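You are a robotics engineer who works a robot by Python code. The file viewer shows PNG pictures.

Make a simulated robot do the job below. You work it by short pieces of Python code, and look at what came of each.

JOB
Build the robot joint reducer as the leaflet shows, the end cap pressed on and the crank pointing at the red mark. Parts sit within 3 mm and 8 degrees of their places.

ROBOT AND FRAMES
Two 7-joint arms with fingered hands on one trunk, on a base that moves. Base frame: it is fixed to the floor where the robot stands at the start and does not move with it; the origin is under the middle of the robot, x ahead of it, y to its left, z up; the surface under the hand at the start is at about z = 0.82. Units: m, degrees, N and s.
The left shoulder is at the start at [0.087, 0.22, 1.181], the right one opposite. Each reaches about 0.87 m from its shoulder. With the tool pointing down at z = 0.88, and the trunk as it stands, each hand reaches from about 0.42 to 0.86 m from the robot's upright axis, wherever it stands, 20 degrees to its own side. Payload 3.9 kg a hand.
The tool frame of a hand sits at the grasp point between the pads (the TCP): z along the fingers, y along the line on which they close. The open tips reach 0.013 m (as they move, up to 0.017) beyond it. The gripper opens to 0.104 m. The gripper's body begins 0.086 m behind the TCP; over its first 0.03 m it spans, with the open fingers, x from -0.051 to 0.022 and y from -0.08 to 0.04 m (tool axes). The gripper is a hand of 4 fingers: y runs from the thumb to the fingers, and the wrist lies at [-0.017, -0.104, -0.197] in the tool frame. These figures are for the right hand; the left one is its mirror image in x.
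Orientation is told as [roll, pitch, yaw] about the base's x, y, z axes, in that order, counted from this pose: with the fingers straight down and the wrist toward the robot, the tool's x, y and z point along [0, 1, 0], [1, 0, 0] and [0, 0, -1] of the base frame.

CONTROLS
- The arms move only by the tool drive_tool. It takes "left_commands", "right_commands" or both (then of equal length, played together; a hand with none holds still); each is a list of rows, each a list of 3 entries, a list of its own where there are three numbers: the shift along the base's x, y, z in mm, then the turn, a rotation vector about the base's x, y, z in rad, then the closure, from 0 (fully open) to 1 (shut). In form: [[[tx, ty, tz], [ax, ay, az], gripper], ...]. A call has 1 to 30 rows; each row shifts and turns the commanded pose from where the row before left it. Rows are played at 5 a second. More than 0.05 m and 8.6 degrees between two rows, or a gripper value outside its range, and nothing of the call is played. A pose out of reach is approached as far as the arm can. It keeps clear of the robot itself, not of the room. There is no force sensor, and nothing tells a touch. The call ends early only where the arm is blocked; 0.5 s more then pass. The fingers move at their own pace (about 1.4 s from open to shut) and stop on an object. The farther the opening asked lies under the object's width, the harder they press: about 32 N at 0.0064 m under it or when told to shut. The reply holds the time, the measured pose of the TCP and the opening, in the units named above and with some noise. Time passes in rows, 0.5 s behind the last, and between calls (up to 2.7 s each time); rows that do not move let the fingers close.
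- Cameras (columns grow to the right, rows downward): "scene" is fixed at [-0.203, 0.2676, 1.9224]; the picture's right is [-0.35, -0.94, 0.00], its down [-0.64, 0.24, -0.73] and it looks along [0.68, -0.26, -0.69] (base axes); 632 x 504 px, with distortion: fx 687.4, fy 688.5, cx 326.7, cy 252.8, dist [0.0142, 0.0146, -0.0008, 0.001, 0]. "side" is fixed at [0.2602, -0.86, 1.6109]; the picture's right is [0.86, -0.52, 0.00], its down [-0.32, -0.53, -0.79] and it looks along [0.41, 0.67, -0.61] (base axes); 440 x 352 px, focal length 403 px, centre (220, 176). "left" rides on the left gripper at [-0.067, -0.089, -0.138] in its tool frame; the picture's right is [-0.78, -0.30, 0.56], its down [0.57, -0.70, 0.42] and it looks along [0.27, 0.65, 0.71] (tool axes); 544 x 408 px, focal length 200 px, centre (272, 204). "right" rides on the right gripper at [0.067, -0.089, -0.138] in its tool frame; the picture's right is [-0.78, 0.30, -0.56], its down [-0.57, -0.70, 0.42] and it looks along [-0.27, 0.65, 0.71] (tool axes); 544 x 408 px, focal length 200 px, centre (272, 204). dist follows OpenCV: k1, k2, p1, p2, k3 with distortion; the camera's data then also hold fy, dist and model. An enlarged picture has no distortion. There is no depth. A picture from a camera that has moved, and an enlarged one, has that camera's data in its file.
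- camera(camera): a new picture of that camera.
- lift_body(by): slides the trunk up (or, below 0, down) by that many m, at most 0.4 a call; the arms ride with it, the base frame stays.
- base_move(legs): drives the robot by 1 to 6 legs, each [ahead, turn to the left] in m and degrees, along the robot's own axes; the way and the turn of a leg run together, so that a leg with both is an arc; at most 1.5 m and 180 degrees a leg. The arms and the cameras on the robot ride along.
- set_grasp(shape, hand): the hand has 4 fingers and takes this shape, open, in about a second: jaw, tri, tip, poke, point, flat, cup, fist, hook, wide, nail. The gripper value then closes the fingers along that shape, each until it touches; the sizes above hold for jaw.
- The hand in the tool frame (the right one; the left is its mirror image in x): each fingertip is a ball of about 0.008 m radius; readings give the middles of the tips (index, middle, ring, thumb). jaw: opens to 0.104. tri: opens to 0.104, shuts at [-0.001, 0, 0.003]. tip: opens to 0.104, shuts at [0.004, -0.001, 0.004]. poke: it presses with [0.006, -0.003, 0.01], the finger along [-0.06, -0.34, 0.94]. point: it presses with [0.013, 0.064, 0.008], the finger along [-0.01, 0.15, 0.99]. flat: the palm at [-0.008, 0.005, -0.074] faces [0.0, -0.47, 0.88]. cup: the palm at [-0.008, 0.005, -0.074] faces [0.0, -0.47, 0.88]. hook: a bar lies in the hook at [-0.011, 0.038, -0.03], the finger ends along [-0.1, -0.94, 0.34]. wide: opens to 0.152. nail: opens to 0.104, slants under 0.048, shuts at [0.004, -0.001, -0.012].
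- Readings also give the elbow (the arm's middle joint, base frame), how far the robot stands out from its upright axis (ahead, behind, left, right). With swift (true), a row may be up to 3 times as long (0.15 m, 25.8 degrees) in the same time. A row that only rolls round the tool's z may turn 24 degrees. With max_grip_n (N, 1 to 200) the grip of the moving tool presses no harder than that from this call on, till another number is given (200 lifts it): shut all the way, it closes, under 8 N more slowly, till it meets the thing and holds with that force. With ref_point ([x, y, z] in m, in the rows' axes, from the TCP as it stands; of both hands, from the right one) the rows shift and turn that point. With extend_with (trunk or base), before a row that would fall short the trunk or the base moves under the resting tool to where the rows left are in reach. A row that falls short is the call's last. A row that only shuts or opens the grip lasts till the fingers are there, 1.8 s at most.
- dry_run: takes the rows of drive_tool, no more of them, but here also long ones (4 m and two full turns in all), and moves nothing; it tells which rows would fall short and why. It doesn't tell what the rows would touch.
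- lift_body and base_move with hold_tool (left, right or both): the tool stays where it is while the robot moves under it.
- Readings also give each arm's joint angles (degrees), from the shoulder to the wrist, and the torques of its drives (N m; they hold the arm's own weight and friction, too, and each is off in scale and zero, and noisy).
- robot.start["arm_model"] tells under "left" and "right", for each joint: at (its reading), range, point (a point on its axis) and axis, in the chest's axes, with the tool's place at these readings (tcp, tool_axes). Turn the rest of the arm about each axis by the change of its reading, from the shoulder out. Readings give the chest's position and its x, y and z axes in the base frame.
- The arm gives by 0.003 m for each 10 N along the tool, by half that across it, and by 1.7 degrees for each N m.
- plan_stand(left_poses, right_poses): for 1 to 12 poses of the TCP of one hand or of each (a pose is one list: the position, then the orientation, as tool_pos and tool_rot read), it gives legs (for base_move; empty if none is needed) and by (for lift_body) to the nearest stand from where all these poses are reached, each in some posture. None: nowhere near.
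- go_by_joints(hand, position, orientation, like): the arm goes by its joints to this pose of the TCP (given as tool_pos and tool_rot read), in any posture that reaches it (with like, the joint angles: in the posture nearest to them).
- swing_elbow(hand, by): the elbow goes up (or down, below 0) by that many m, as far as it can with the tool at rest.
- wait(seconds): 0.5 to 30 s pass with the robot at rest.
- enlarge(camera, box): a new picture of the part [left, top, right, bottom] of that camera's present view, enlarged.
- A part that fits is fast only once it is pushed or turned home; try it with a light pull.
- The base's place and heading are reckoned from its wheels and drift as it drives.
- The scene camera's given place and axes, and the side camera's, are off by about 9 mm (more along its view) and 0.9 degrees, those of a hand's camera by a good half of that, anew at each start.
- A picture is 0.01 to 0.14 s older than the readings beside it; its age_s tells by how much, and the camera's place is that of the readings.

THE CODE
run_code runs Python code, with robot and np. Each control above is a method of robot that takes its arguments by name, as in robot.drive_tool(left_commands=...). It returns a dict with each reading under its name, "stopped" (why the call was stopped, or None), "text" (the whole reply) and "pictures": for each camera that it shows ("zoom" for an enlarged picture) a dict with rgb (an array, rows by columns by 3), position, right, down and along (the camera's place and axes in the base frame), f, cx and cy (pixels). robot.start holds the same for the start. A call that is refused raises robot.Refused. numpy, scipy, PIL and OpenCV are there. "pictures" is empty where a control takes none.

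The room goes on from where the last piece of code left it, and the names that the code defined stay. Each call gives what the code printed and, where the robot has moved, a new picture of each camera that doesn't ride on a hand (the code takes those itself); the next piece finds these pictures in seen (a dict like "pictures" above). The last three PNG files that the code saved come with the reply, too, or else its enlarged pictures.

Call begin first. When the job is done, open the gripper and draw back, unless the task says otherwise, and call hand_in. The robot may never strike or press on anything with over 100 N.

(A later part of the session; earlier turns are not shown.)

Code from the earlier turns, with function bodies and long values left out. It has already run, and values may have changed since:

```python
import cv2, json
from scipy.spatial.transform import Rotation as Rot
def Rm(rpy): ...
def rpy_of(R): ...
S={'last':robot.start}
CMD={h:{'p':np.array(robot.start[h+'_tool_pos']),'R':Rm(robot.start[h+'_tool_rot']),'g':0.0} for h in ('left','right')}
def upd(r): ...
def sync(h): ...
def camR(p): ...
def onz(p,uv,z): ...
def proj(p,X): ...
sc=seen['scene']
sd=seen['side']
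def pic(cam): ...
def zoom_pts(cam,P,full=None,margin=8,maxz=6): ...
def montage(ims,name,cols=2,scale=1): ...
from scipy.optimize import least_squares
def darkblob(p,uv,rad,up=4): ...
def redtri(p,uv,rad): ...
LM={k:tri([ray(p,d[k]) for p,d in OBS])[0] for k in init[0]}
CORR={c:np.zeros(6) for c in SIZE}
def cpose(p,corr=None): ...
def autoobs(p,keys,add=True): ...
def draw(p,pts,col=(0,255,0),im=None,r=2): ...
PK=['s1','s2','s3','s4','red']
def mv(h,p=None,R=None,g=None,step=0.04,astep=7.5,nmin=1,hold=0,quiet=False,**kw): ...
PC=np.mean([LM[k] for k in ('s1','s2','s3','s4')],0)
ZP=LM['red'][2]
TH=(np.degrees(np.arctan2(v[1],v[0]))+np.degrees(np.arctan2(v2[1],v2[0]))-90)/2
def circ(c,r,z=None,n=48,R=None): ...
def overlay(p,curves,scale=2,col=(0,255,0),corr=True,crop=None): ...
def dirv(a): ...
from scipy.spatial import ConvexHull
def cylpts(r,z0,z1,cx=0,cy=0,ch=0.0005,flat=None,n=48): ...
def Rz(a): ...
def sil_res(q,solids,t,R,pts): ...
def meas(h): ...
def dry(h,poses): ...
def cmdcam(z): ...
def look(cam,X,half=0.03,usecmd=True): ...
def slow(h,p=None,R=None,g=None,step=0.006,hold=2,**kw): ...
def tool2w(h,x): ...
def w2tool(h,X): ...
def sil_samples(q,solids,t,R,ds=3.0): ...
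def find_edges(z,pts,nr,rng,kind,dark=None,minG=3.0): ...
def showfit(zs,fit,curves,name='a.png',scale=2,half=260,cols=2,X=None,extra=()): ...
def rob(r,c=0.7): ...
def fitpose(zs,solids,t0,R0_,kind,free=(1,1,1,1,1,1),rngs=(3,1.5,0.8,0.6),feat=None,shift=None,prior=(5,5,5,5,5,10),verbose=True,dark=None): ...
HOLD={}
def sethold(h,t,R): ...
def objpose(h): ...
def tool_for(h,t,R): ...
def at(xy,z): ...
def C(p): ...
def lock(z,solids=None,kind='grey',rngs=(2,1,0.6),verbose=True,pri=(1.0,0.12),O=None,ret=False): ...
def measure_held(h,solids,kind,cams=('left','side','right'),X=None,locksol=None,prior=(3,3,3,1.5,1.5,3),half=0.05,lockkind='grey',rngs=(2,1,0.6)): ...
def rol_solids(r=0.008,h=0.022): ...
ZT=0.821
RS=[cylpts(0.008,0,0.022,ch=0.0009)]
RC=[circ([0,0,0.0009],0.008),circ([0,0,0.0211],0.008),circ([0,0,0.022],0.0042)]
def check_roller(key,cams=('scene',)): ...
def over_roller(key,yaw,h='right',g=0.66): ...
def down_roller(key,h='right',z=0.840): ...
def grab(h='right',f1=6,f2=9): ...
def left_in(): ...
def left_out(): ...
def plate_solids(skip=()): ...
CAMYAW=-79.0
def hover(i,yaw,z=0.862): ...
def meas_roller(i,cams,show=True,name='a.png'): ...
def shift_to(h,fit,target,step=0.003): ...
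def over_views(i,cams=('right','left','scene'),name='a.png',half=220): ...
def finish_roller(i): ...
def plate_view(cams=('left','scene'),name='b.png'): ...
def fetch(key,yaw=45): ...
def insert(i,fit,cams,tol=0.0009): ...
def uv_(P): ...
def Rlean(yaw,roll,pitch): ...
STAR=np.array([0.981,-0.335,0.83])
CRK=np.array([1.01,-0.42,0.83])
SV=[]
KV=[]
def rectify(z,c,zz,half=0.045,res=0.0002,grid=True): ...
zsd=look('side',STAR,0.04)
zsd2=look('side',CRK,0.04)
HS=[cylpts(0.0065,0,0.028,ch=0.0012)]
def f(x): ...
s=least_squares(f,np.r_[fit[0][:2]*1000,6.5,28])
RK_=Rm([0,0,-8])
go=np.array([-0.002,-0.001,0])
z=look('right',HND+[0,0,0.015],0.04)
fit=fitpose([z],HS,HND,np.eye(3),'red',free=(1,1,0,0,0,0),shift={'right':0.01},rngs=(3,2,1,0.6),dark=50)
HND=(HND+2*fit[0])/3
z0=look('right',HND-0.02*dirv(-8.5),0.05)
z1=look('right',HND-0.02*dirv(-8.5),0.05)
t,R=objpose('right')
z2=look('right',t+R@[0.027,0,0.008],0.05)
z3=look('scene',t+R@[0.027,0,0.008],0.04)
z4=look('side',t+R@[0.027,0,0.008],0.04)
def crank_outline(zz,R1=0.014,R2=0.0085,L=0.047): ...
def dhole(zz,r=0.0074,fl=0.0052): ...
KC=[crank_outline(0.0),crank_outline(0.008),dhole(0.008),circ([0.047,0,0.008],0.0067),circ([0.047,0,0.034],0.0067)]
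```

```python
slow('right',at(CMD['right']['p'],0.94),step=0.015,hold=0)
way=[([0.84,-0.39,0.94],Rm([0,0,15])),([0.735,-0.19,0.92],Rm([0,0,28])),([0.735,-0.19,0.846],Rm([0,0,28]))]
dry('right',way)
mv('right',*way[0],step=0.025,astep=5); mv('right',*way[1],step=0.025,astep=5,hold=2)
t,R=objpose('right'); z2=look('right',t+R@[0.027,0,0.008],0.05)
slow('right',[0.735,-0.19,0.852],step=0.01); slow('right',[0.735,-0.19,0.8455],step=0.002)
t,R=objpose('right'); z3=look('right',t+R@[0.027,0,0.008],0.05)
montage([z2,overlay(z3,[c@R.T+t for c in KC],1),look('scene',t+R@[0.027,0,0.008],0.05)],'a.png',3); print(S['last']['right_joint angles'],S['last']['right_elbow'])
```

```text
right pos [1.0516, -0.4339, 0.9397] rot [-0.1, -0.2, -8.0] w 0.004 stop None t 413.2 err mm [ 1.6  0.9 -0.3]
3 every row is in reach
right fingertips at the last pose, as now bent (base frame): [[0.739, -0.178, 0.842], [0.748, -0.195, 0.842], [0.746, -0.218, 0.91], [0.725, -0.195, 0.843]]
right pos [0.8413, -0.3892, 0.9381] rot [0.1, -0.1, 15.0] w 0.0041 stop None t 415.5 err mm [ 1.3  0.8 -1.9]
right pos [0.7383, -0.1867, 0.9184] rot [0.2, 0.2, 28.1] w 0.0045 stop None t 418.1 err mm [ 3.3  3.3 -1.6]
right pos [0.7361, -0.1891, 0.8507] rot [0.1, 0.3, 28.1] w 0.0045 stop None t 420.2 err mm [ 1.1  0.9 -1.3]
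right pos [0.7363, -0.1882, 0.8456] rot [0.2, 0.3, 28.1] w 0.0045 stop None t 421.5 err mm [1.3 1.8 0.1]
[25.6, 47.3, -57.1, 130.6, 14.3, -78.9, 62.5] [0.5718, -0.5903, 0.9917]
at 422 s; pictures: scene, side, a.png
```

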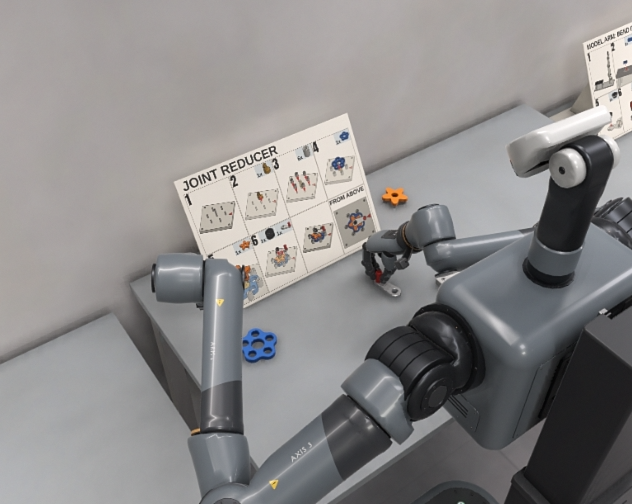

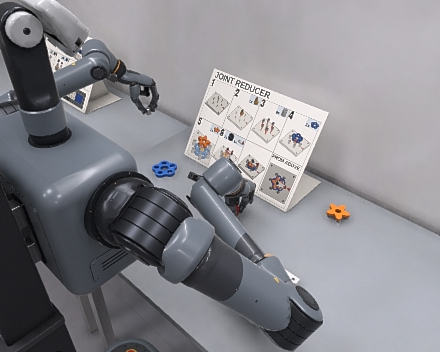

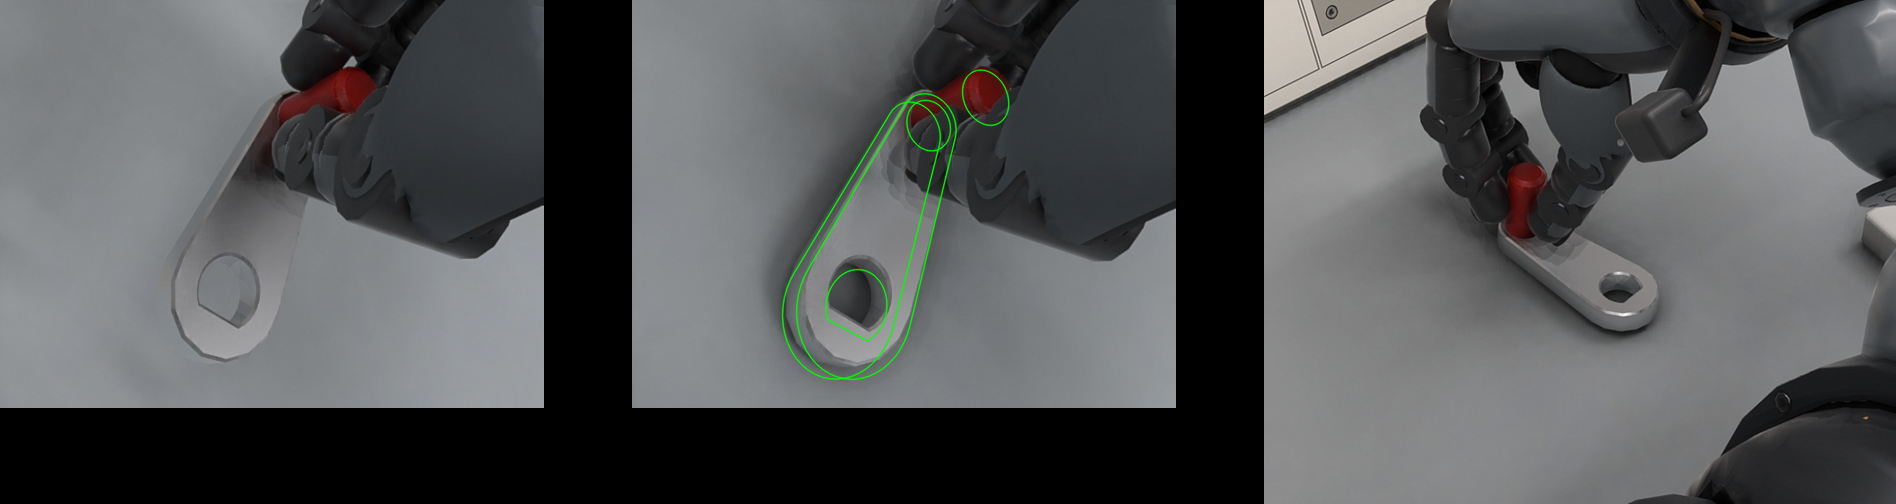

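```python
mv('right',g=0.72,quiet=True); mv('right',nmin=2,quiet=True)
slow('right',at(CMD['right']['p'],0.94),step=0.012,hold=0)
upd(robot.set_grasp(shape='tip',hand='right')); CMD['right']['g']=0
mv('right',[0.85,-0.39,0.95],Rm([0,0,20]),g=0.47,step=0.025,astep=5)
mv('right',[0.975,-0.36,0.93],Rm([0,0,20]),step=0.02,hold=3)
print(S['last']['right_fingertips'])
z=look('right',[0.983,-0.341,0.835],0.05)
# star profile from the top view
def top_profile(z,c,zz,kind,n=360,rmin=0.012,rmax=0.045):
    q=C(z); a=np.radians(np.arange(n)*360/n); r=np.arange(rmin,rmax,0.0001)
    P=np.c_[(c[0]+np.outer(np.cos(a),r)).ravel(),(c[1]+np.outer(np.sin(a),r)).ravel(),np.full(n*len(r),zz)]
    uv=proj(q,P)-0.5; return cv2.remap(np.asarray(z['rgb']).astype(np.uint8),uv[:,0].reshape(n,-1).astype(np.float32),uv[:,1].reshape(n,-1).astype(np.float32),cv2.INTER_CUBIC),r
montage([rectify(z,[0.983,-0.341],0.841,0.04,0.0001),z],'a.png')
```

```text
right pos [0.7354, -0.1874, 0.9384] rot [-0.2, 0.0, 28.1] w 0.0289 stop None t 425.4 err mm [ 0.4  2.6 -1.6]
right pos [0.8492, -0.3894, 0.9488] rot [0.3, 0.0, 19.8] w 0.0564 stop None t 428.8 err mm [-0.8  0.6 -1.2]
right pos [0.9767, -0.3585, 0.9307] rot [0.2, 0.0, 19.8] w 0.0564 stop None t 431.0 err mm [1.7 1.5 0.7]
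[[0.0104, 0.0346, 0.0035], [-0.0113, -0.0024, -0.0448], [-0.0306, -0.008, -0.0544], [0.0003, -0.0366, 0.0025]]
at 431 s; pictures: scene, side, a.png
```

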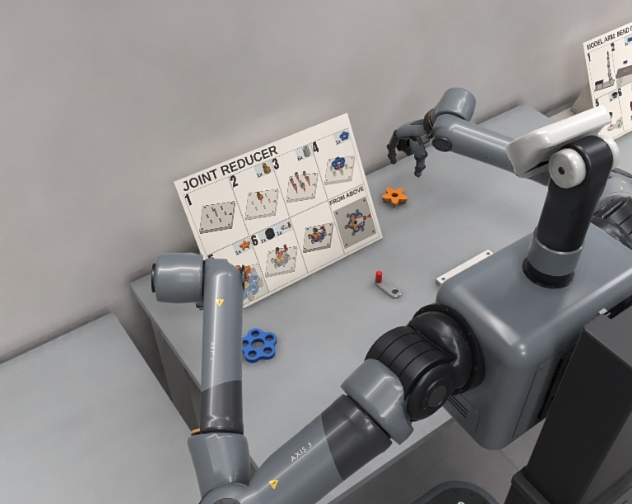

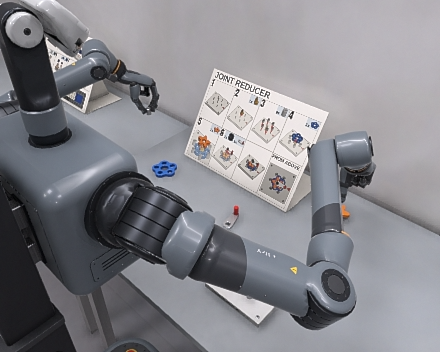

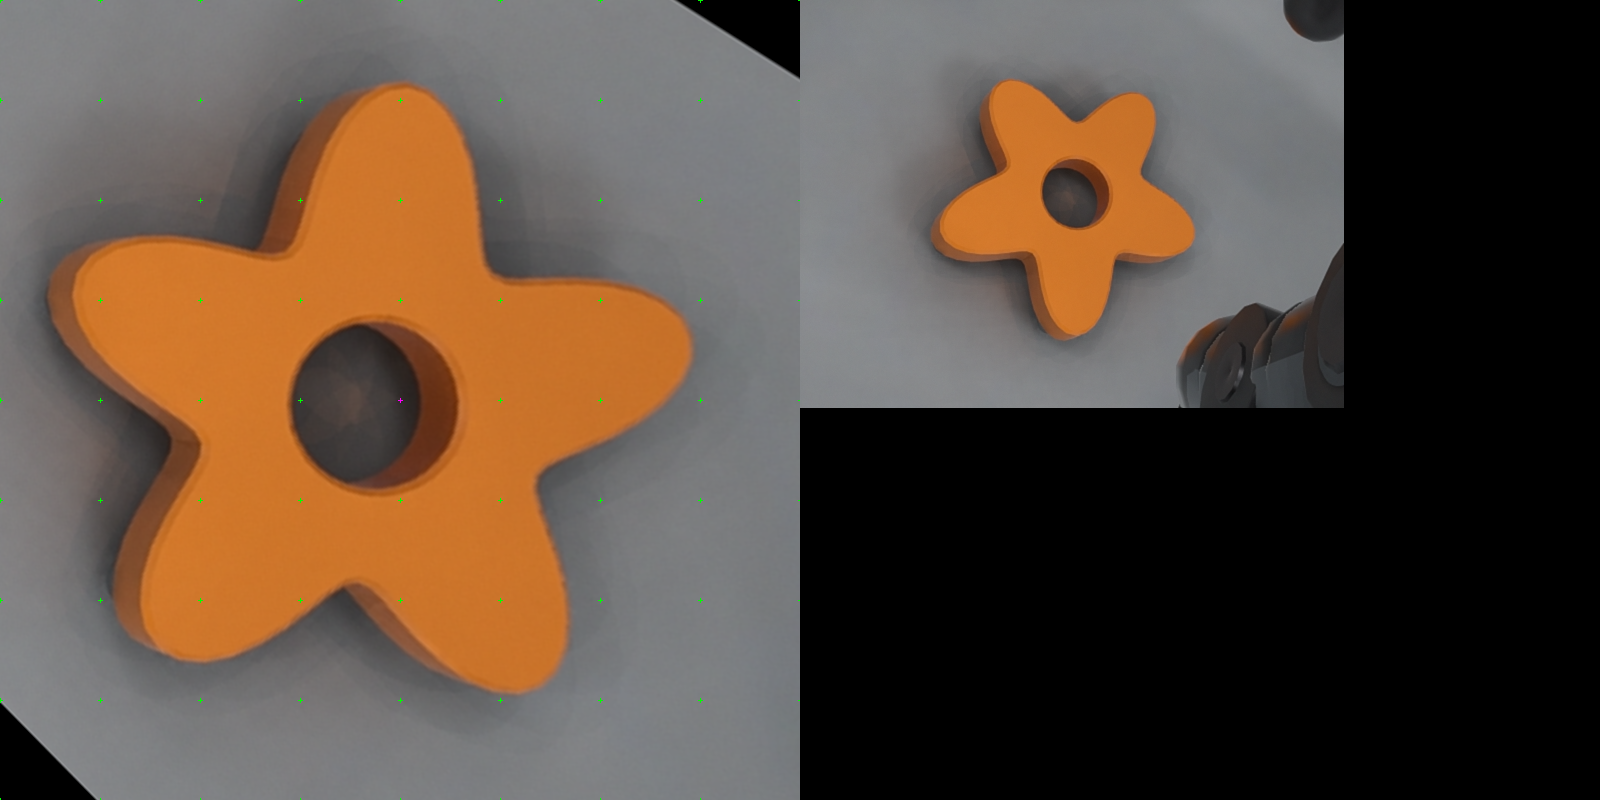

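```python
from matplotlib.path import Path as MPath
```

```text
Traceback (most recent call last):
  File "code72", line 2, in <module>
    from matplotlib.path import Path as MPath
ModuleNotFoundError: No module named 'matplotlib'
at 431 s; pictures: none, as the robot has not moved
```

```python
def loop(P,hole=False):
    T=np.roll(P,-1,0)-np.roll(P,1,0); N=np.c_[T[:,1],-T[:,0]]; N/=np.linalg.norm(N,axis=1)[:,None]
    return (P,-N if hole else N,hole)
def resample(P,ds):
    Q=np.r_[P,P[:1]];L=np.r_[0,np.cumsum(np.linalg.norm(np.diff(Q,axis=0),axis=1))];s=np.linspace(0,L[-1],int(L[-1]/ds),endpoint=False)
    return np.c_[np.interp(s,L,Q[:,0]),np.interp(s,L,Q[:,1])]
def c2(r,c=(0,0),n=200):
    a=np.linspace(0,2*np.pi,n,endpoint=False); return np.c_[c[0]+r*np.cos(a),c[1]+r*np.sin(a)]
class Flat:
    def __init__(s,outer,holes,z0,z1,ch=0.0006,ds=0.0009):
        s.loops=[loop(resample(outer,ds))]+[loop(resample(h,ds),True) for h in holes]; s.z0,s.z1,s.ch=z0,z1,ch
        s.mask=np.zeros((1400,1400),np.uint8); tp_=lambda P:np.round((P/0.0001+700)*16).astype(np.int32)
        cv2.fillPoly(s.mask,[tp_(outer)],1,shift=4)
        for h in holes: cv2.fillPoly(s.mask,[tp_(h)],0,shift=4)
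    def inside(s,P):
        i=np.clip(np.round(P[:,:2]/0.0001+700).astype(int),0,1399); return s.mask[i[:,1],i[:,0]]>0
    def curves(s):
        out=[]
        for P,N,h in s.loops:
            Q=np.r_[P,P[:1]]; out.append(np.c_[Q,np.full(len(Q),s.z1-s.ch)])
            if not h: out.append(np.c_[Q,np.full(len(Q),s.z0+s.ch)])
        return out
    def samples(s,q,t,R,bottom=True,holes=True):
        cam=R.T@(q['position']-t); Xs=[];Ns=[]
        for P,N,h in s.loops:
            if h and not holes: continue
            d=cam[:2]-P; fr=(N*d).sum(1)/np.linalg.norm(d,axis=1); front=fr>0
            zz=np.where(front,s.z0,s.z1); sg=np.where(front,1,-1)
            A_=np.c_[P,zz+sg*s.ch];B_=np.c_[P-N*s.ch,zz]
            T=np.c_[-N[:,1],N[:,0],0*zz]; a=proj(q,A_@R.T+t); tt=proj(q,(A_+T*1e-4)@R.T+t)-a; nn=np.c_[tt[:,1],-tt[:,0]]; nn/=np.linalg.norm(nn,axis=1)[:,None]
            o=proj(q,(A_+np.c_[N,0*zz]*1e-4)@R.T+t)-a; nn*=np.sign((nn*o).sum(1))[:,None]
            useB=((proj(q,B_@R.T+t)-a)*nn).sum(1)>0; X=np.where(useB[:,None],B_,A_)
            ok=np.ones(len(P),bool); X0=X+np.c_[N,0*zz]*0.0012
            for k in np.linspace(0.1,1,8):
                zt=np.where(front,s.z0+k*(s.z1-s.z0),s.z1-k*(s.z1-s.z0)); Y=X0+(cam-X0)*((zt-X0[:,2])/(cam[2]-X0[:,2]))[:,None]; ok&=~s.inside(Y)
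            if not bottom: ok&=~front
            Xs.append(X[ok]);Ns.append(nn[ok])
        return np.concatenate(Xs),np.concatenate(Ns)
def find_edges2(z,pts,nr,rng,kind,dark):
    E=find_edges(z,pts,nr,rng,kind,dark=dark)
    if len(E)==0: return np.zeros(0,int),E
    d=E[:,None]-pts[None]; along=(d*nr[None]).sum(2); perp=np.abs(d[...,0]*nr[None,:,1]-d[...,1]*nr[None,:,0])+1e3*(np.abs(along)>rng+0.01)
    return perp.argmin(1),E
def fitflat(zs,F,t0,R0_,kind,free=(1,1,1,1,1,1),rngs=(3,2,1,0.6),shift=None,prior=(5,5,5,5,5,10),dark=30,verbose=True,bottom=True,holes=True,extra=None):
    qs=[C(z) for z in zs]; x=np.zeros(6+2*len(zs)); fr=np.array(free,float); t0=np.array(t0,float)
    def pose(x): return t0+x[:3]*fr[:3]/1000, Rot.from_rotvec(np.radians(x[3:6]*fr[3:])).as_matrix()@R0_
    scs=[q['f']/(camR(q)@(t0-q['position']))[2]/1000 for q in qs]; shift=shift or {}
    sg=[z.get('sg',shift.get(z['cam'],1.0 if z['cam'] in('right','left') else 0.15)) for z in zs]
    def qsh(j,x): return dict(qs[j],cx=qs[j]['cx']+x[6+2*j]*scs[j],cy=qs[j]['cy']+x[7+2*j]*scs[j])
    for rng in rngs:
        t,R=pose(x); D=[];EX=[]
        for j,z in enumerate(zs):
            q=qsh(j,x); X,n=F.samples(q,t,R,bottom,holes); i,E=find_edges2(z,proj(q,X@R.T+t),n,max(rng*scs[j],1.5),kind,dark); D.append((X[i],n[i],E))
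            if extra:
                a,n=sil_samples(q,extra[0],t,R,ds=max(2,0.6*scs[j])); EX.append(find_edges(z,a,n,max(rng*scs[j],1.5),extra[1],dark=extra[2]))
        def f(x):
            t,R=pose(x);out=[x[:6]/prior]
            for j,(X,n,E) in enumerate(D):
                if len(E)>2: out.append(rob(((proj(qsh(j,x),X@R.T+t)-E)*n).sum(1)/scs[j]/0.2,max(1,rng*1.5))*0.4)
                if extra and len(EX[j])>2: out.append(rob(sil_res(qsh(j,x),extra[0],t,R,EX[j])/0.2,max(1,rng*1.5))*0.4)
                out.append(x[6+2*j:8+2*j]/sg[j])
            return np.concatenate(out)
        s=least_squares(f,x+1e-3,max_nfev=20); x=s.x
    t,R=pose(x); sd_=np.sqrt(np.diag(np.linalg.inv(s.jac.T@s.jac)))
    if verbose: print('t',t.round(4),'yaw %.1f'%np.degrees(np.arctan2(R[1,0],R[0,0])),'axis tilt xy',np.degrees(R[:2,2]).round(1),'sd',sd_[:6].round(2),'n',[len(d[2]) for d in D],'shift',x[6:].round(1))
    return t,R,[(qsh(j,x),np.r_[D[j][2],EX[j]] if extra else D[j][2]) for j in range(len(zs))]
aa=np.linspace(0,2*np.pi,720,endpoint=False)
def starF(r0=0.025,a=0.007,z0=0.011,z1=0.020,rh=0.0084):
    r=r0+a*np.cos(5*aa); return Flat(np.c_[r*np.cos(aa),r*np.sin(aa)],[c2(rh)],z0,z1)
SF=starF()
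fit=fitflat([SV[2],zsd],SF,[0.9835,-0.334,ZT+0.001],Rz(12),'orange',free=(1,1,1,0,0,1)); showfit([SV[2],zsd],fit,SF.curves(),'b.png',scale=3,half=300)
fit=fitflat([z],SF,[0.9807,-0.3415,ZT],Rz(12),'orange',free=(1,1,0,0,0,1),shift={'right':0.01}); showfit([z],fit,SF.curves(),scale=2,half=330,cols=1)
```

```text
t [ 0.9842 -0.3342  0.8196] yaw 12.7 axis tilt xy [0. 0.] sd [0.23 0.13 0.22 5.   5.   0.16] n [183, 180] shift [-0.1 -0.1 -0.   0.1]
t [ 0.9808 -0.3417  0.821 ] yaw 12.4 axis tilt xy [0. 0.] sd [0.05 0.05 5.   5.   5.   0.13] n [291] shift [ 0. -0.]
at 431 s; pictures: b.png, a.png
```

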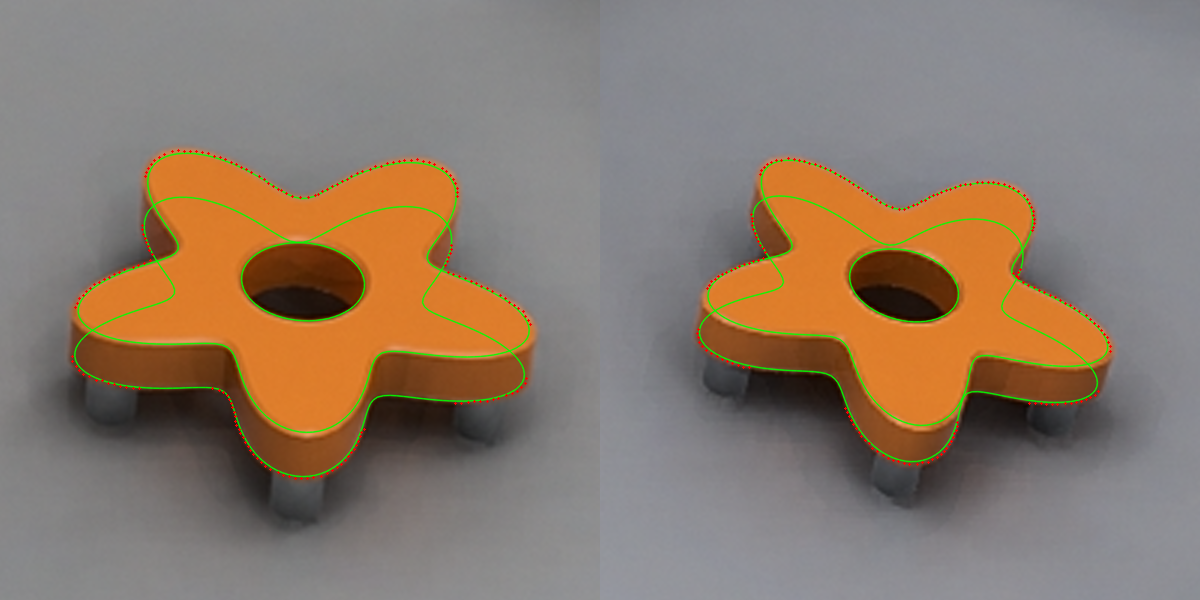

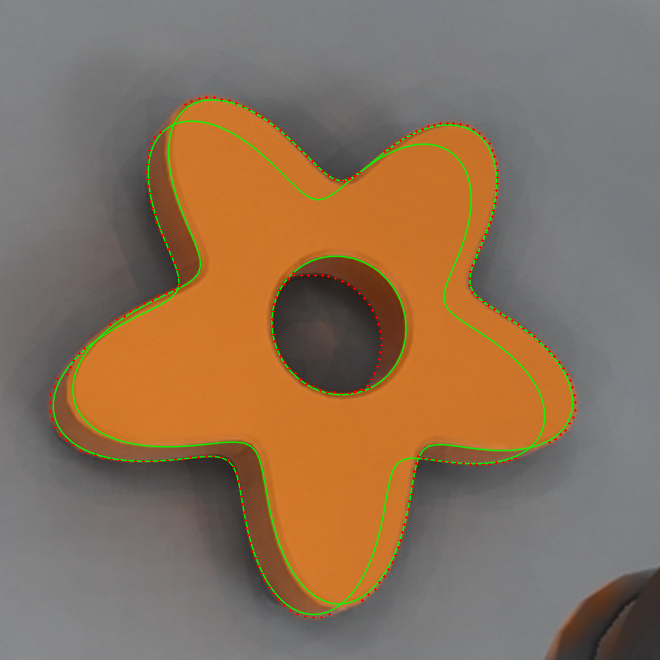

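```python
def pinch_pose(P1,P2,z,xi=0.0092,y0=-0.0007):
    d=(P1-P2)[:2];L=np.linalg.norm(d); yaw=np.degrees(np.arctan2(d[1],d[0])-np.arcsin(xi/L)); R=Rm([0,0,yaw])
    return at((P1+P2)/2,z)-R@np.array([xi/2,y0,0]),R,yaw
ts,Rs=fit[0],fit[1]; sy=12.4
pS,RS_,yw=pinch_pose(ts+0.0265*dirv(sy+36),ts+0.0265*dirv(sy+180),0.8392); print(pS,yw)
slow('right',at(pS,0.88),RS_,step=0.01,hold=0); slow('right',pS,step=0.006)
def tipcurves(h,z): return [(circ(tool2w(h,t_),0.008,R=camR(C(z)).T),(255,255,0)) for t_ in np.array(S['last'][h+'_fingertips'])[[0,3]]]
z=look('right',ts+[0,0,0.015],0.055); zc=look('scene',ts+[0,0.007,0.015],0.04)
fit=fitflat([z],SF,ts,Rs,'orange',free=(1,1,0,0,0,1),shift={'right':0.01});print(w2tool('right',fit[0]))
montage([overlay(z,[c@Rs.T+ts for c in SF.curves()]+tipcurves('right',z),1.3),overlay(zc,[],1.1)],'a.png')
```

```text
[ 0.97885686 -0.33867503  0.8392    ] 19.88354102639918
right pos [0.9792, -0.3372, 0.8794] rot [0.2, -0.1, 19.8] w 0.0564 stop None t 432.7 err mm [ 0.3  1.5 -0.6]
right pos [0.9799, -0.337, 0.839] rot [0.2, 0.0, 19.8] w 0.0564 stop None t 434.7 err mm [ 1.   1.7 -0.2]
t [ 0.9801 -0.3394  0.821 ] yaw 12.3 axis tilt xy [0. 0.] sd [0.09 0.07 5.   5.   5.   0.22] n [166] shift [ 0. -0.]
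[-0.00108856  0.0008964   0.0182    ]
at 435 s; pictures: scene, side, a.png
```

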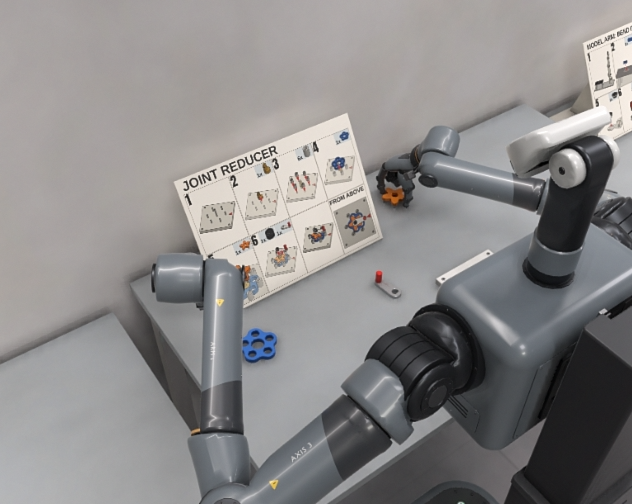

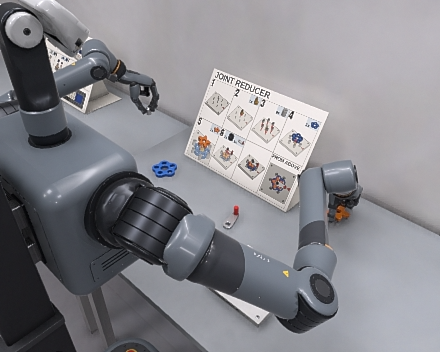

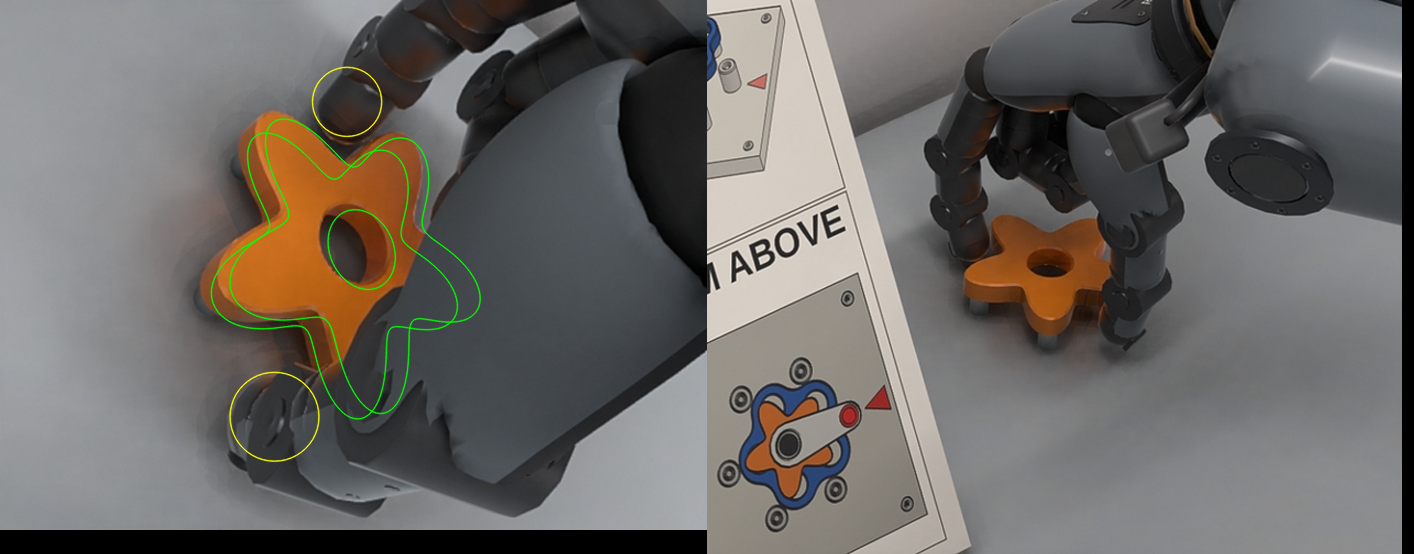

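```python
slow('right',pS+[-0.0005,0.0017,0])
grab('right',6,12)
HOLD['right']=(np.array([-0.0035,0.0007,0.0182]),CMD['right']['R'].T@Rz(12.4))
z0=look('scene',ts+[0,0.007,0.015],0.04)
slow('right',CMD['right']['p']+[0,0,0.02],step=0.004)
t,R=objpose('right')
z=look('right',t+[0,0,0.015],0.055); zc=look('scene',t+[0,0.007,0.015],0.04)
fit=fitflat([z],SF,t,R,'orange',free=(1,1,0,1,1,1),shift={'right':0.01});print(w2tool('right',fit[0]))
fit2=fitflat([zc],SF,t+[0.003,0.006,-0.001],R,'orange',free=(1,1,0,1,1,1),shift={'right':0.01})
montage([z0,overlay(z,[c@fit[1].T+fit[0] for c in SF.curves()],1),overlay(zc,[c@fit2[1].T+fit2[0] for c in SF.curves()],1)],'a.png',3)
```

```text
right pos [0.9797, -0.3361, 0.8394] rot [0.2, -0.1, 19.8] w 0.0564 stop None t 435.8 err mm [1.3 0.9 0.2]
grip [[0.0094, 0.0205, 0.0041], [-0.0117, -0.0021, -0.0565], [-0.0297, -0.0052, -0.0643], [-0.0009, -0.028, 0.0023]] 0.0323
right pos [0.9805, -0.3354, 0.8593] rot [0.2, -0.1, 19.8] w 0.0295 stop None t 440.9 err mm [2.1 1.6 0.1]
t [ 0.9767 -0.3417  0.841 ] yaw 13.3 axis tilt xy [ 0.9 -2.2] sd [0.14 0.19 5.   0.6  0.35 0.27] n [165] shift [ 0. -0.]
[-0.00390464 -0.00318951  0.0182    ]
t [ 0.9803 -0.3359  0.84  ] yaw 13.6 axis tilt xy [ 0.9 -2.2] sd [0.26 0.31 5.   0.51 0.29 0.39] n [158] shift [0. 0.]
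at 441 s; pictures: scene, side, a.png
```

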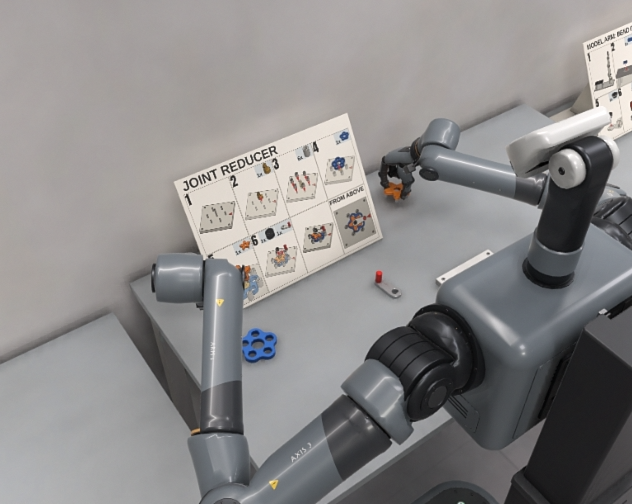

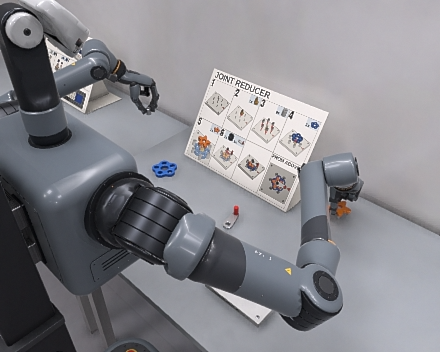

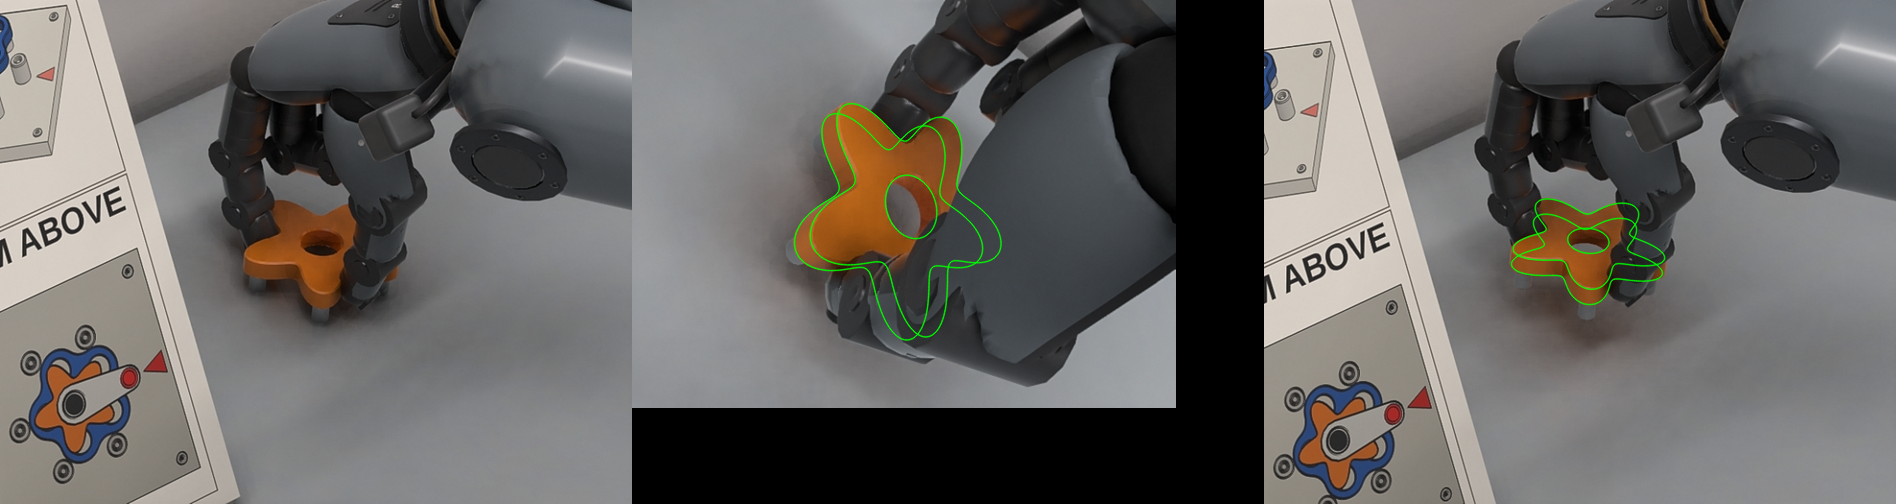

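```python
sethold('right',fit[0],fit[1])
slow('right',at(CMD['right']['p'],0.94),step=0.015,hold=0)
pD,RD=tool_for('right',[0.69,-0.065,ZT+0.0005],Rz(13.3+25)); print(pD,rpy_of(RD))
way=[([0.84,-0.385,0.94],Rm([0,0,25])),([0.73,-0.20,0.94],Rm([0,0,35])),(at(pD,0.92),RD),(pD,RD)]
dry('right',way)
for w in way[:3]: mv('right',*w,step=0.025,astep=5)
slow('right',pD+[0,0,0.008],step=0.01); slow('right',pD,step=0.002); print(S['last']['right_elbow'])
mv('right',g=0.5,quiet=True); mv('right',nmin=2,quiet=True)
slow('right',at(pD,0.93),step=0.012)
z=look('right',[0.69,-0.065,0.835],0.06)
fit=fitflat([z],SF,[0.69,-0.065,ZT],Rz(38.3),'orange',free=(1,1,0,0,0,1),shift={'right':0.01}); showfit([z],fit,SF.curves(),scale=1,half=250,cols=1)
```

```text
in tool [-0.0039 -0.0032  0.0182]
right pos [0.9781, -0.3359, 0.9409] rot [0.2, -0.1, 19.8] w 0.0295 stop None t 442.5 err mm [-0.3  1.1  0.9]
[ 0.68895896 -0.05948376  0.83953182] [-2.33161307 -0.10368444 44.90669197]
4 every row is in reach
right fingertips at the last pose, as now bent (base frame): [[0.697, -0.039, 0.835], [0.694, -0.066, 0.897], [0.706, -0.08, 0.905], [0.67, -0.078, 0.837]]
right pos [0.8434, -0.3838, 0.9414] rot [-0.4, -0.1, 25.0] w 0.0295 stop None t 444.2 err mm [3.4 1.2 1.4]
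right pos [0.7286, -0.1982, 0.9401] rot [0.1, -0.3, 34.9] w 0.0295 stop None t 446.6 err mm [-1.4  1.8  0.1]
right pos [0.6904, -0.0579, 0.9201] rot [-2.5, -0.4, 44.6] w 0.0294 stop None t 448.5 err mm [1.4 1.6 0.1]
right pos [0.6891, -0.0583, 0.847] rot [-2.5, -0.4, 44.6] w 0.0294 stop None t 451.3 err mm [ 0.1  1.2 -0.5]
right pos [0.6887, -0.0581, 0.8395] rot [-2.5, -0.4, 44.6] w 0.0295 stop None t 452.8 err mm [-0.3  1.4 -0. ]
[0.6195, -0.4859, 0.9825]
right pos [0.6897, -0.0578, 0.9309] rot [-2.5, -0.4, 44.6] w 0.0531 stop None t 457.0 err mm [0.7 1.7 0.9]
t [ 0.6889 -0.0647  0.821 ] yaw 36.1 axis tilt xy [0. 0.] sd [0.05 0.05 5.   5.   5.   0.14] n [278] shift [ 0. -0.]
at 457 s; pictures: scene, side, a.png
```

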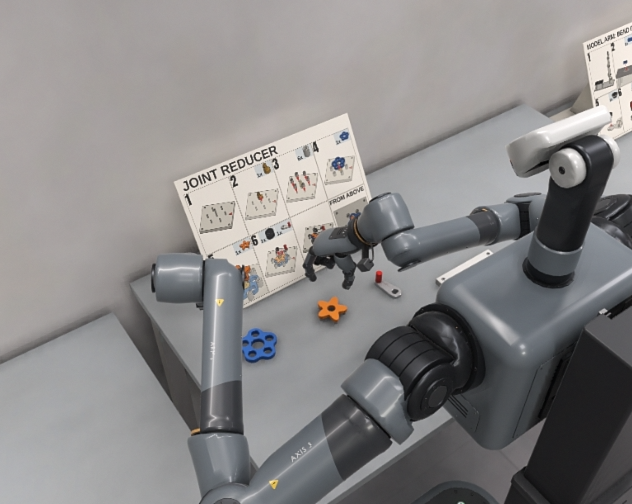

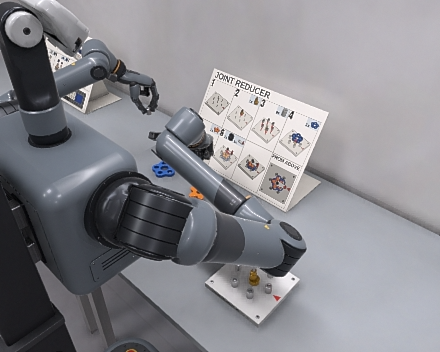

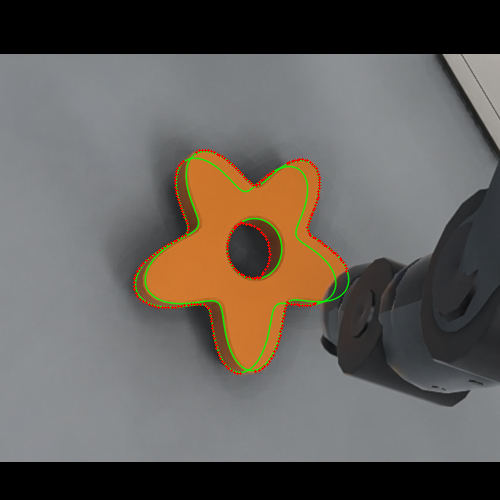

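```python
mv('right',[0.72,-0.18,1.03],Rm([0,0,35]),step=0.03); mv('right',[0.83,-0.42,1.09],Rm([0,0,15]),step=0.03)
mv('left',[0.64,0.185,1.11],step=0.025)
print(S['last']['left_elbow'],S['last']['right_elbow'],S['last']['stands out'],S['last']['left_joint angles'],S['last']['right_joint angles'])
x,y,hd=S['last']['robot x, y, heading']; a=np.degrees(np.arctan2(y,x)); d=np.hypot(x,y); print(a,d)
r=upd(robot.base_move(legs=[[0,a-hd],[-d,0],[0,-a]])); print(r['text'])
```

```text
right pos [0.7191, -0.1807, 1.0297] rot [0.0, -0.2, 35.1] w 0.0531 stop None t 458.8 err mm [-0.9 -0.7 -0.3]
right pos [0.8306, -0.4186, 1.0912] rot [-0.1, -0.1, 15.0] w 0.0531 stop None t 461.4 err mm [0.6 1.4 1.2]
left pos [0.6375, 0.1843, 1.1104] rot [-5.9, -5.3, -0.1] w 0.0083 stop None t 462.9 err mm [-2.5 -0.7  0.4]
[0.2264, 0.2627, 1.0955] [0.5509, -0.6671, 1.0681] [0.553, 0.242, 0.579, 0.559] [-2.0, 72.1, 30.2, 134.4, 83.9, -81.6, 24.5] [17.9, 63.7, 8.0, 134.1, 60.8, -99.0, 40.1]
-42.64970870375723 0.36899588073581524
time: 470.0
left_tool_pos: [0.4564, 0.3286, 1.1091]
left_tool_rot: [-6.0, -5.1, -14.1]
left_gripper_width: 0.0069
left_shape: tri
left_fingertips: [[-0.0085, 0.0107, 0.0041], [0.0111, 0.0076, 0.004], [0.0299, -0.0039, -0.0651], [-0.0004, -0.0141, 0.0028]]
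left_joint angles: [-1.9, 72.1, 30.0, 134.4, 83.9, -81.6, 24.6]
left_joint torques: [8.65, 10.41, 6.92, -1.84, -0.93, 1.06, 0.07]
left_elbow: [0.0738, 0.5032, 1.0951]
right_tool_pos: [0.4962, -0.3035, 1.0912]
right_tool_rot: [0.1, 0.0, 1.1]
right_gripper_width: 0.0531
right_shape: tip
right_fingertips: [[0.0103, 0.0335, 0.0046], [-0.0109, -0.003, -0.0461], [-0.0301, -0.0075, -0.0539], [-0.0004, -0.0342, 0.003]]
right_joint angles: [17.8, 63.7, 8.1, 134.0, 60.8, -99.0, 40.0]
right_joint torques: [8.56, 8.52, 6.25, 1.05, -0.9, 0.63, 0.15]
right_elbow: [0.1653, -0.4759, 1.0695]
trunk travel left (down, up): [-0.625, 0.315]
robot x, y, heading: [-0.0061, 0.0002, 1.1]
stands out: [0.553, 0.235, 0.578, 0.559]
chest position: [-0.0056, -0.0011, 1.1722]
chest axes: [[0.9999, 0.0164, -0.0002], [-0.0164, 0.9999, 0.0004], [0.0002, -0.0004, 1.0]]
at 470 s; pictures: scene, side
```

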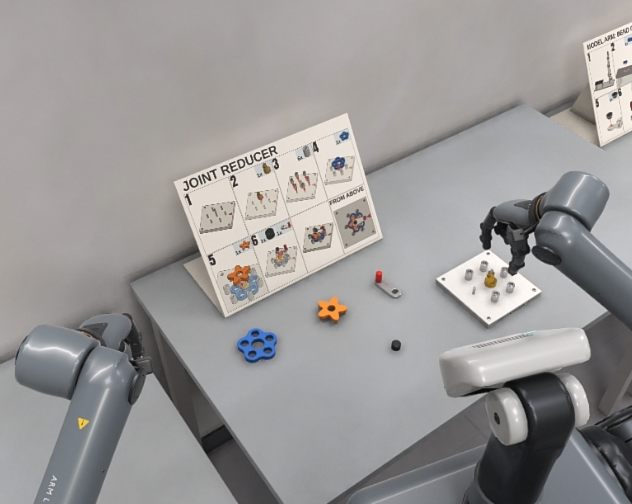

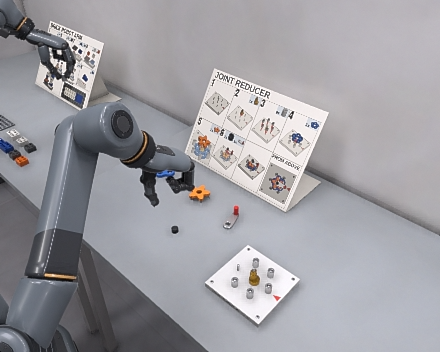

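```python
sync('left');sync('right')
views_=[];dd=[]
for k,(p,rpy) in enumerate([([0.56,-0.50,1.02],[0,0,0]),([0.565,-0.49,1.0],[0,0,0]),([0.64,-0.51,1.01],[0,0,35]),([0.64,-0.50,0.99],[0,0,35]),([0.53,-0.47,1.01],[0,0,-30]),([0.535,-0.48,0.99],[0,0,-30])]):
    mv('right',p,Rm(rpy),step=0.015,astep=4,nmin=3,hold=3,quiet=True)
    pm,Rme=meas('right'); dd.append(np.r_[(pm-CMD['right']['p'])*1000,np.degrees(Rot.from_matrix(Rme@CMD['right']['R'].T).as_rotvec())])
    f=pic('right'); z=zoom_pts('right',np.array([LM[k] for k in PK]),C(f),margin=16); views_.append((z,cmdcam(z)))
print(np.round(dd,1),np.mean(dd,0).round(2))
z=views_[0][0]; o=autoobs(z,['red'],add=False); d0=onz(C(z),o['red'],LM['red'][2])-LM['red']; print(d0)
ims=[];ob=[]
for z,zc in views_:
    q=C(z);o={}
    for k in PK:
        s=z['f']/(camR(q)@(LM[k]-q['position']))[2]; uv=proj(q,LM[k]+d0); o[k]=redtri(z,uv,0.016*s) if k=='red' else darkblob(z,uv,0.0045*s)
    o={k:v for k,v in o.items() if v is not None}; ob.append(o); ims.append(draw(z,o.values()))
    print({k:((onz(q,uv,LM[k][2])-LM[k])*1000).round(1)[:2] for k,uv in o.items()})
montage(ims,'a.png',3,0.8)
```

```text
[[-0.8 -1.4  1.1 -0.1 -0.4  0.2]
 [-0.4  0.5 -0.6  0.  -0.4  0.2]
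 [-0.6  1.2  2.   0.1 -0.2  0. ]
 [ 0.1  0.8  1.2  0.1 -0.2  0. ]
 [-0.4 -0.5  1.6 -0.4 -0.1 -0.3]
 [-0.9  1.   1.6 -0.5 -0.1 -0.1]] [-0.5   0.27  1.15 -0.14 -0.23 -0.  ]
[-0.00322839 -0.00367039  0.        ]
{'s1': array([-3.5, -4. ]), 's2': array([-3. , -3.3]), 's3': array([-2.5, -3.5]), 's4': array([-2.8, -4.2]), 'red': array([-3.2, -3.7])}
{'s1': array([-0.6, -3.1]), 's2': array([-0.8, -2.5]), 's3': array([-0.4, -2.2]), 's4': array([-0.2, -2.7]), 'red': array([-0.7, -2.9])}
{'s1': array([-2.4, -3.7]), 's2': array([-2.4, -3.2]), 's3': array([-1.8, -2.9]), 's4': array([-1.7, -3.5]), 'red': array([-2.4, -3.5])}
{'s1': array([-2.9, -3.3]), 's2': array([-3.2, -2.8]), 's3': array([-2.8, -2.2]), 's4': array([-2.3, -2.7]), 'red': array([-3.1, -3.1])}
{'s1': array([-2. , -4.3]), 's2': array([-2.4, -3.6]), 's3': array([-1.8, -3.1]), 's4': array([-1.5, -3.8]), 'red': array([-2.2, -3.9])}
{'s1': array([-1.4, -5. ]), 's2': array([-1.4, -4.3]), 's3': array([-0.8, -4.2]), 's4': array([-0.8, -4.8]), 'red': array([-1.3, -4.6])}
at 484 s; pictures: scene, side, a.png
```

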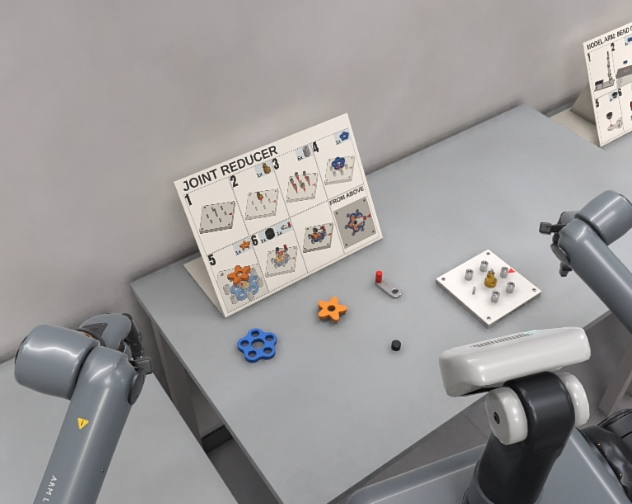

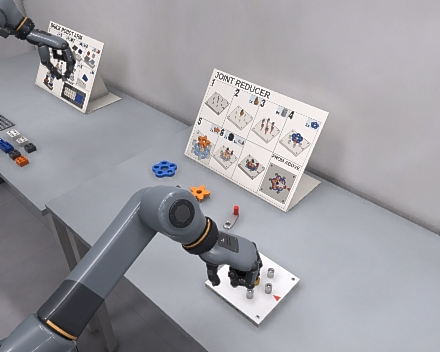

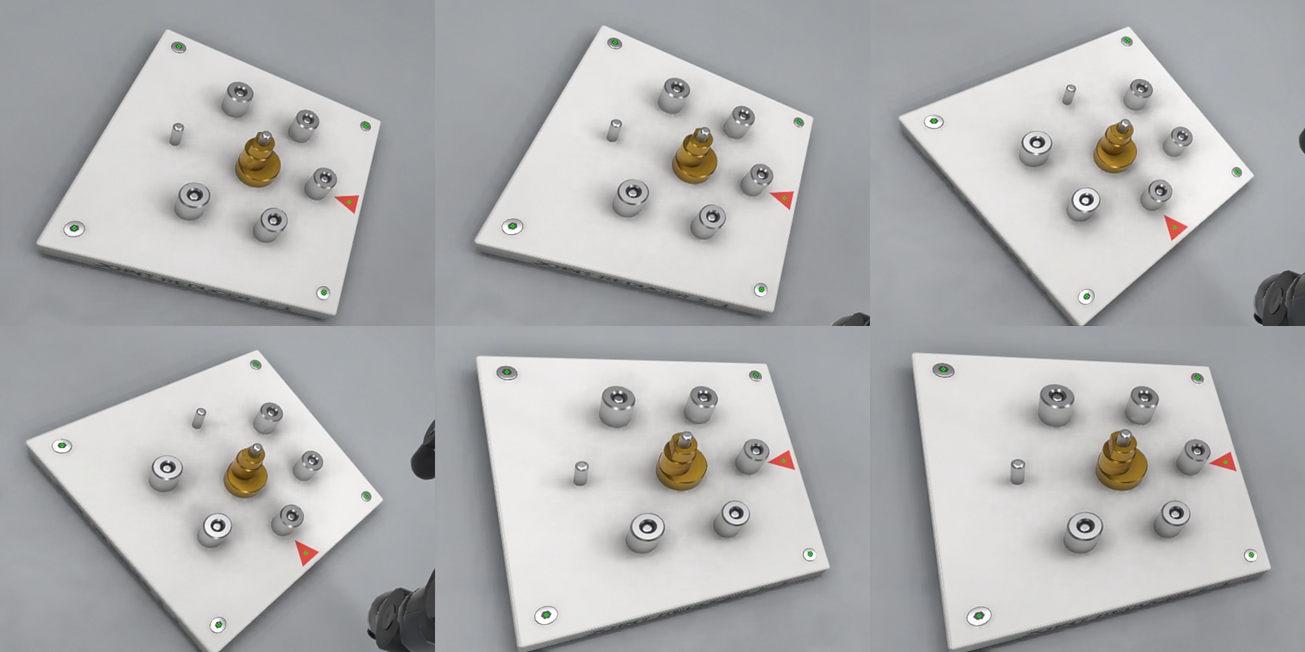

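```python
Aw=[];Bw=[]
for (z,zc),o in zip(views_,ob):
    for k,uv in o.items(): Aw.append(LM[k]);Bw.append(onz(C(z),uv,LM[k][2]))
Aw=np.array(Aw);Bw=np.array(Bw)
s=least_squares(lambda x:(((Aw-PC)@Rz(x[2]).T+PC+[x[0],x[1],0])-Bw)[:,:2].ravel()*1000,[0,0,0.]); print(s.x)
Rw=Rz(s.x[2]); PC0=PC.copy(); tw=np.array([s.x[0],s.x[1],0])
W=lambda X:(np.array(X)-PC0)@Rw.T+PC0+tw
for k in LM: LM[k]=W(LM[k])
for c,p0 in (('scene',sc),('side',sd)):
    o,R=cpose(dict(p0,cam=c)); o2=W(o);R2=R@Rw.T; Rn=camR(p0)
    CORR[c]=np.r_[Rn@(o2-p0['position']),Rot.from_matrix(R2@Rn.T).as_rotvec()]
PC=W(PC);TH+=s.x[2];CAMYAW+=s.x[2];PIN=[at(PC+0.045*dirv(TH+60*i),ZP) for i in range(6)]
print(pic('scene')['position'],sc['position'])
m=np.mean(dd,0); CMD['right']['p']=CMD['right']['p']+(m[:3]+[0,0,0.4])/1000; CMD['right']['R']=Rot.from_rotvec(np.radians(m[3:])).as_matrix()@CMD['right']['R']
mv('right',[0.55,-0.42,1.0],Rm([0,0,20]),step=0.03)
pD,RD=tool_for('left',[0.56,0.06,ZT],Rz(-10)); print(pD,rpy_of(RD))
dry('left',[(at(pD,0.93),RD),(pD,RD)])
mv('left',at(pD,0.93),RD,step=0.025); ddl=[]
for zz in (0.90,0.87,0.855,pD[2]+0.006):
    slow('left',at(pD,zz),step=0.008,quiet=True); ddl.append(meas('left')[0]-CMD['left']['p'])
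print((np.array(ddl)*1000).round(1))
t,R=objpose('left')
zs=[look(c,t+[0,0,0.01],0.03) for c in ('left','scene','side')]
fit=fitpose(zs,RS,t,R,'grey',prior=(3,3,3,2,2,0.1),dark=70); showfit(zs,fit,RC,scale=2,cols=3,half=200);print(t)
```

```text
[-0.001888   -0.00347407 -0.25533045]
[-0.203   0.2676  1.9224] [-0.203   0.2676  1.9224]
right pos [0.5496, -0.4189, 0.9988] rot [-0.6, 0.1, 20.0] w 0.0531 stop None t 485.9 err mm [-0.4  1.1 -1.2]
[0.56034888 0.05834332 0.84025837] [ -6.  -5. -10.]
3 every row is in reach
left fingertips at the last pose, as now bent (base frame): [[0.57, 0.048, 0.839], [0.571, 0.067, 0.837], [0.557, 0.096, 0.902], [0.547, 0.06, 0.837]]
left pos [0.559, 0.058, 0.9297] rot [-6.0, -4.8, -9.9] w 0.0069 stop None t 489.1 err mm [-1.3 -0.3 -0.3]
[[-1.3  1.   0.7]
 [-0.9 -0.1  0.9]
 [-0.7 -0.7  0.6]
 [-0.7  1.   0.2]]
t [0.5598 0.0589 0.8262] yaw -10.0 axis tilt xy [-0.8  0. ] sd [0.99 0.9  1.52 1.14 1.76 0.1 ] n [50, 7, 1] shift [-0.2  0.   0.   0.   0.   0. ]
[0.56  0.06  0.827]
at 494 s; pictures: scene, side, a.png
```

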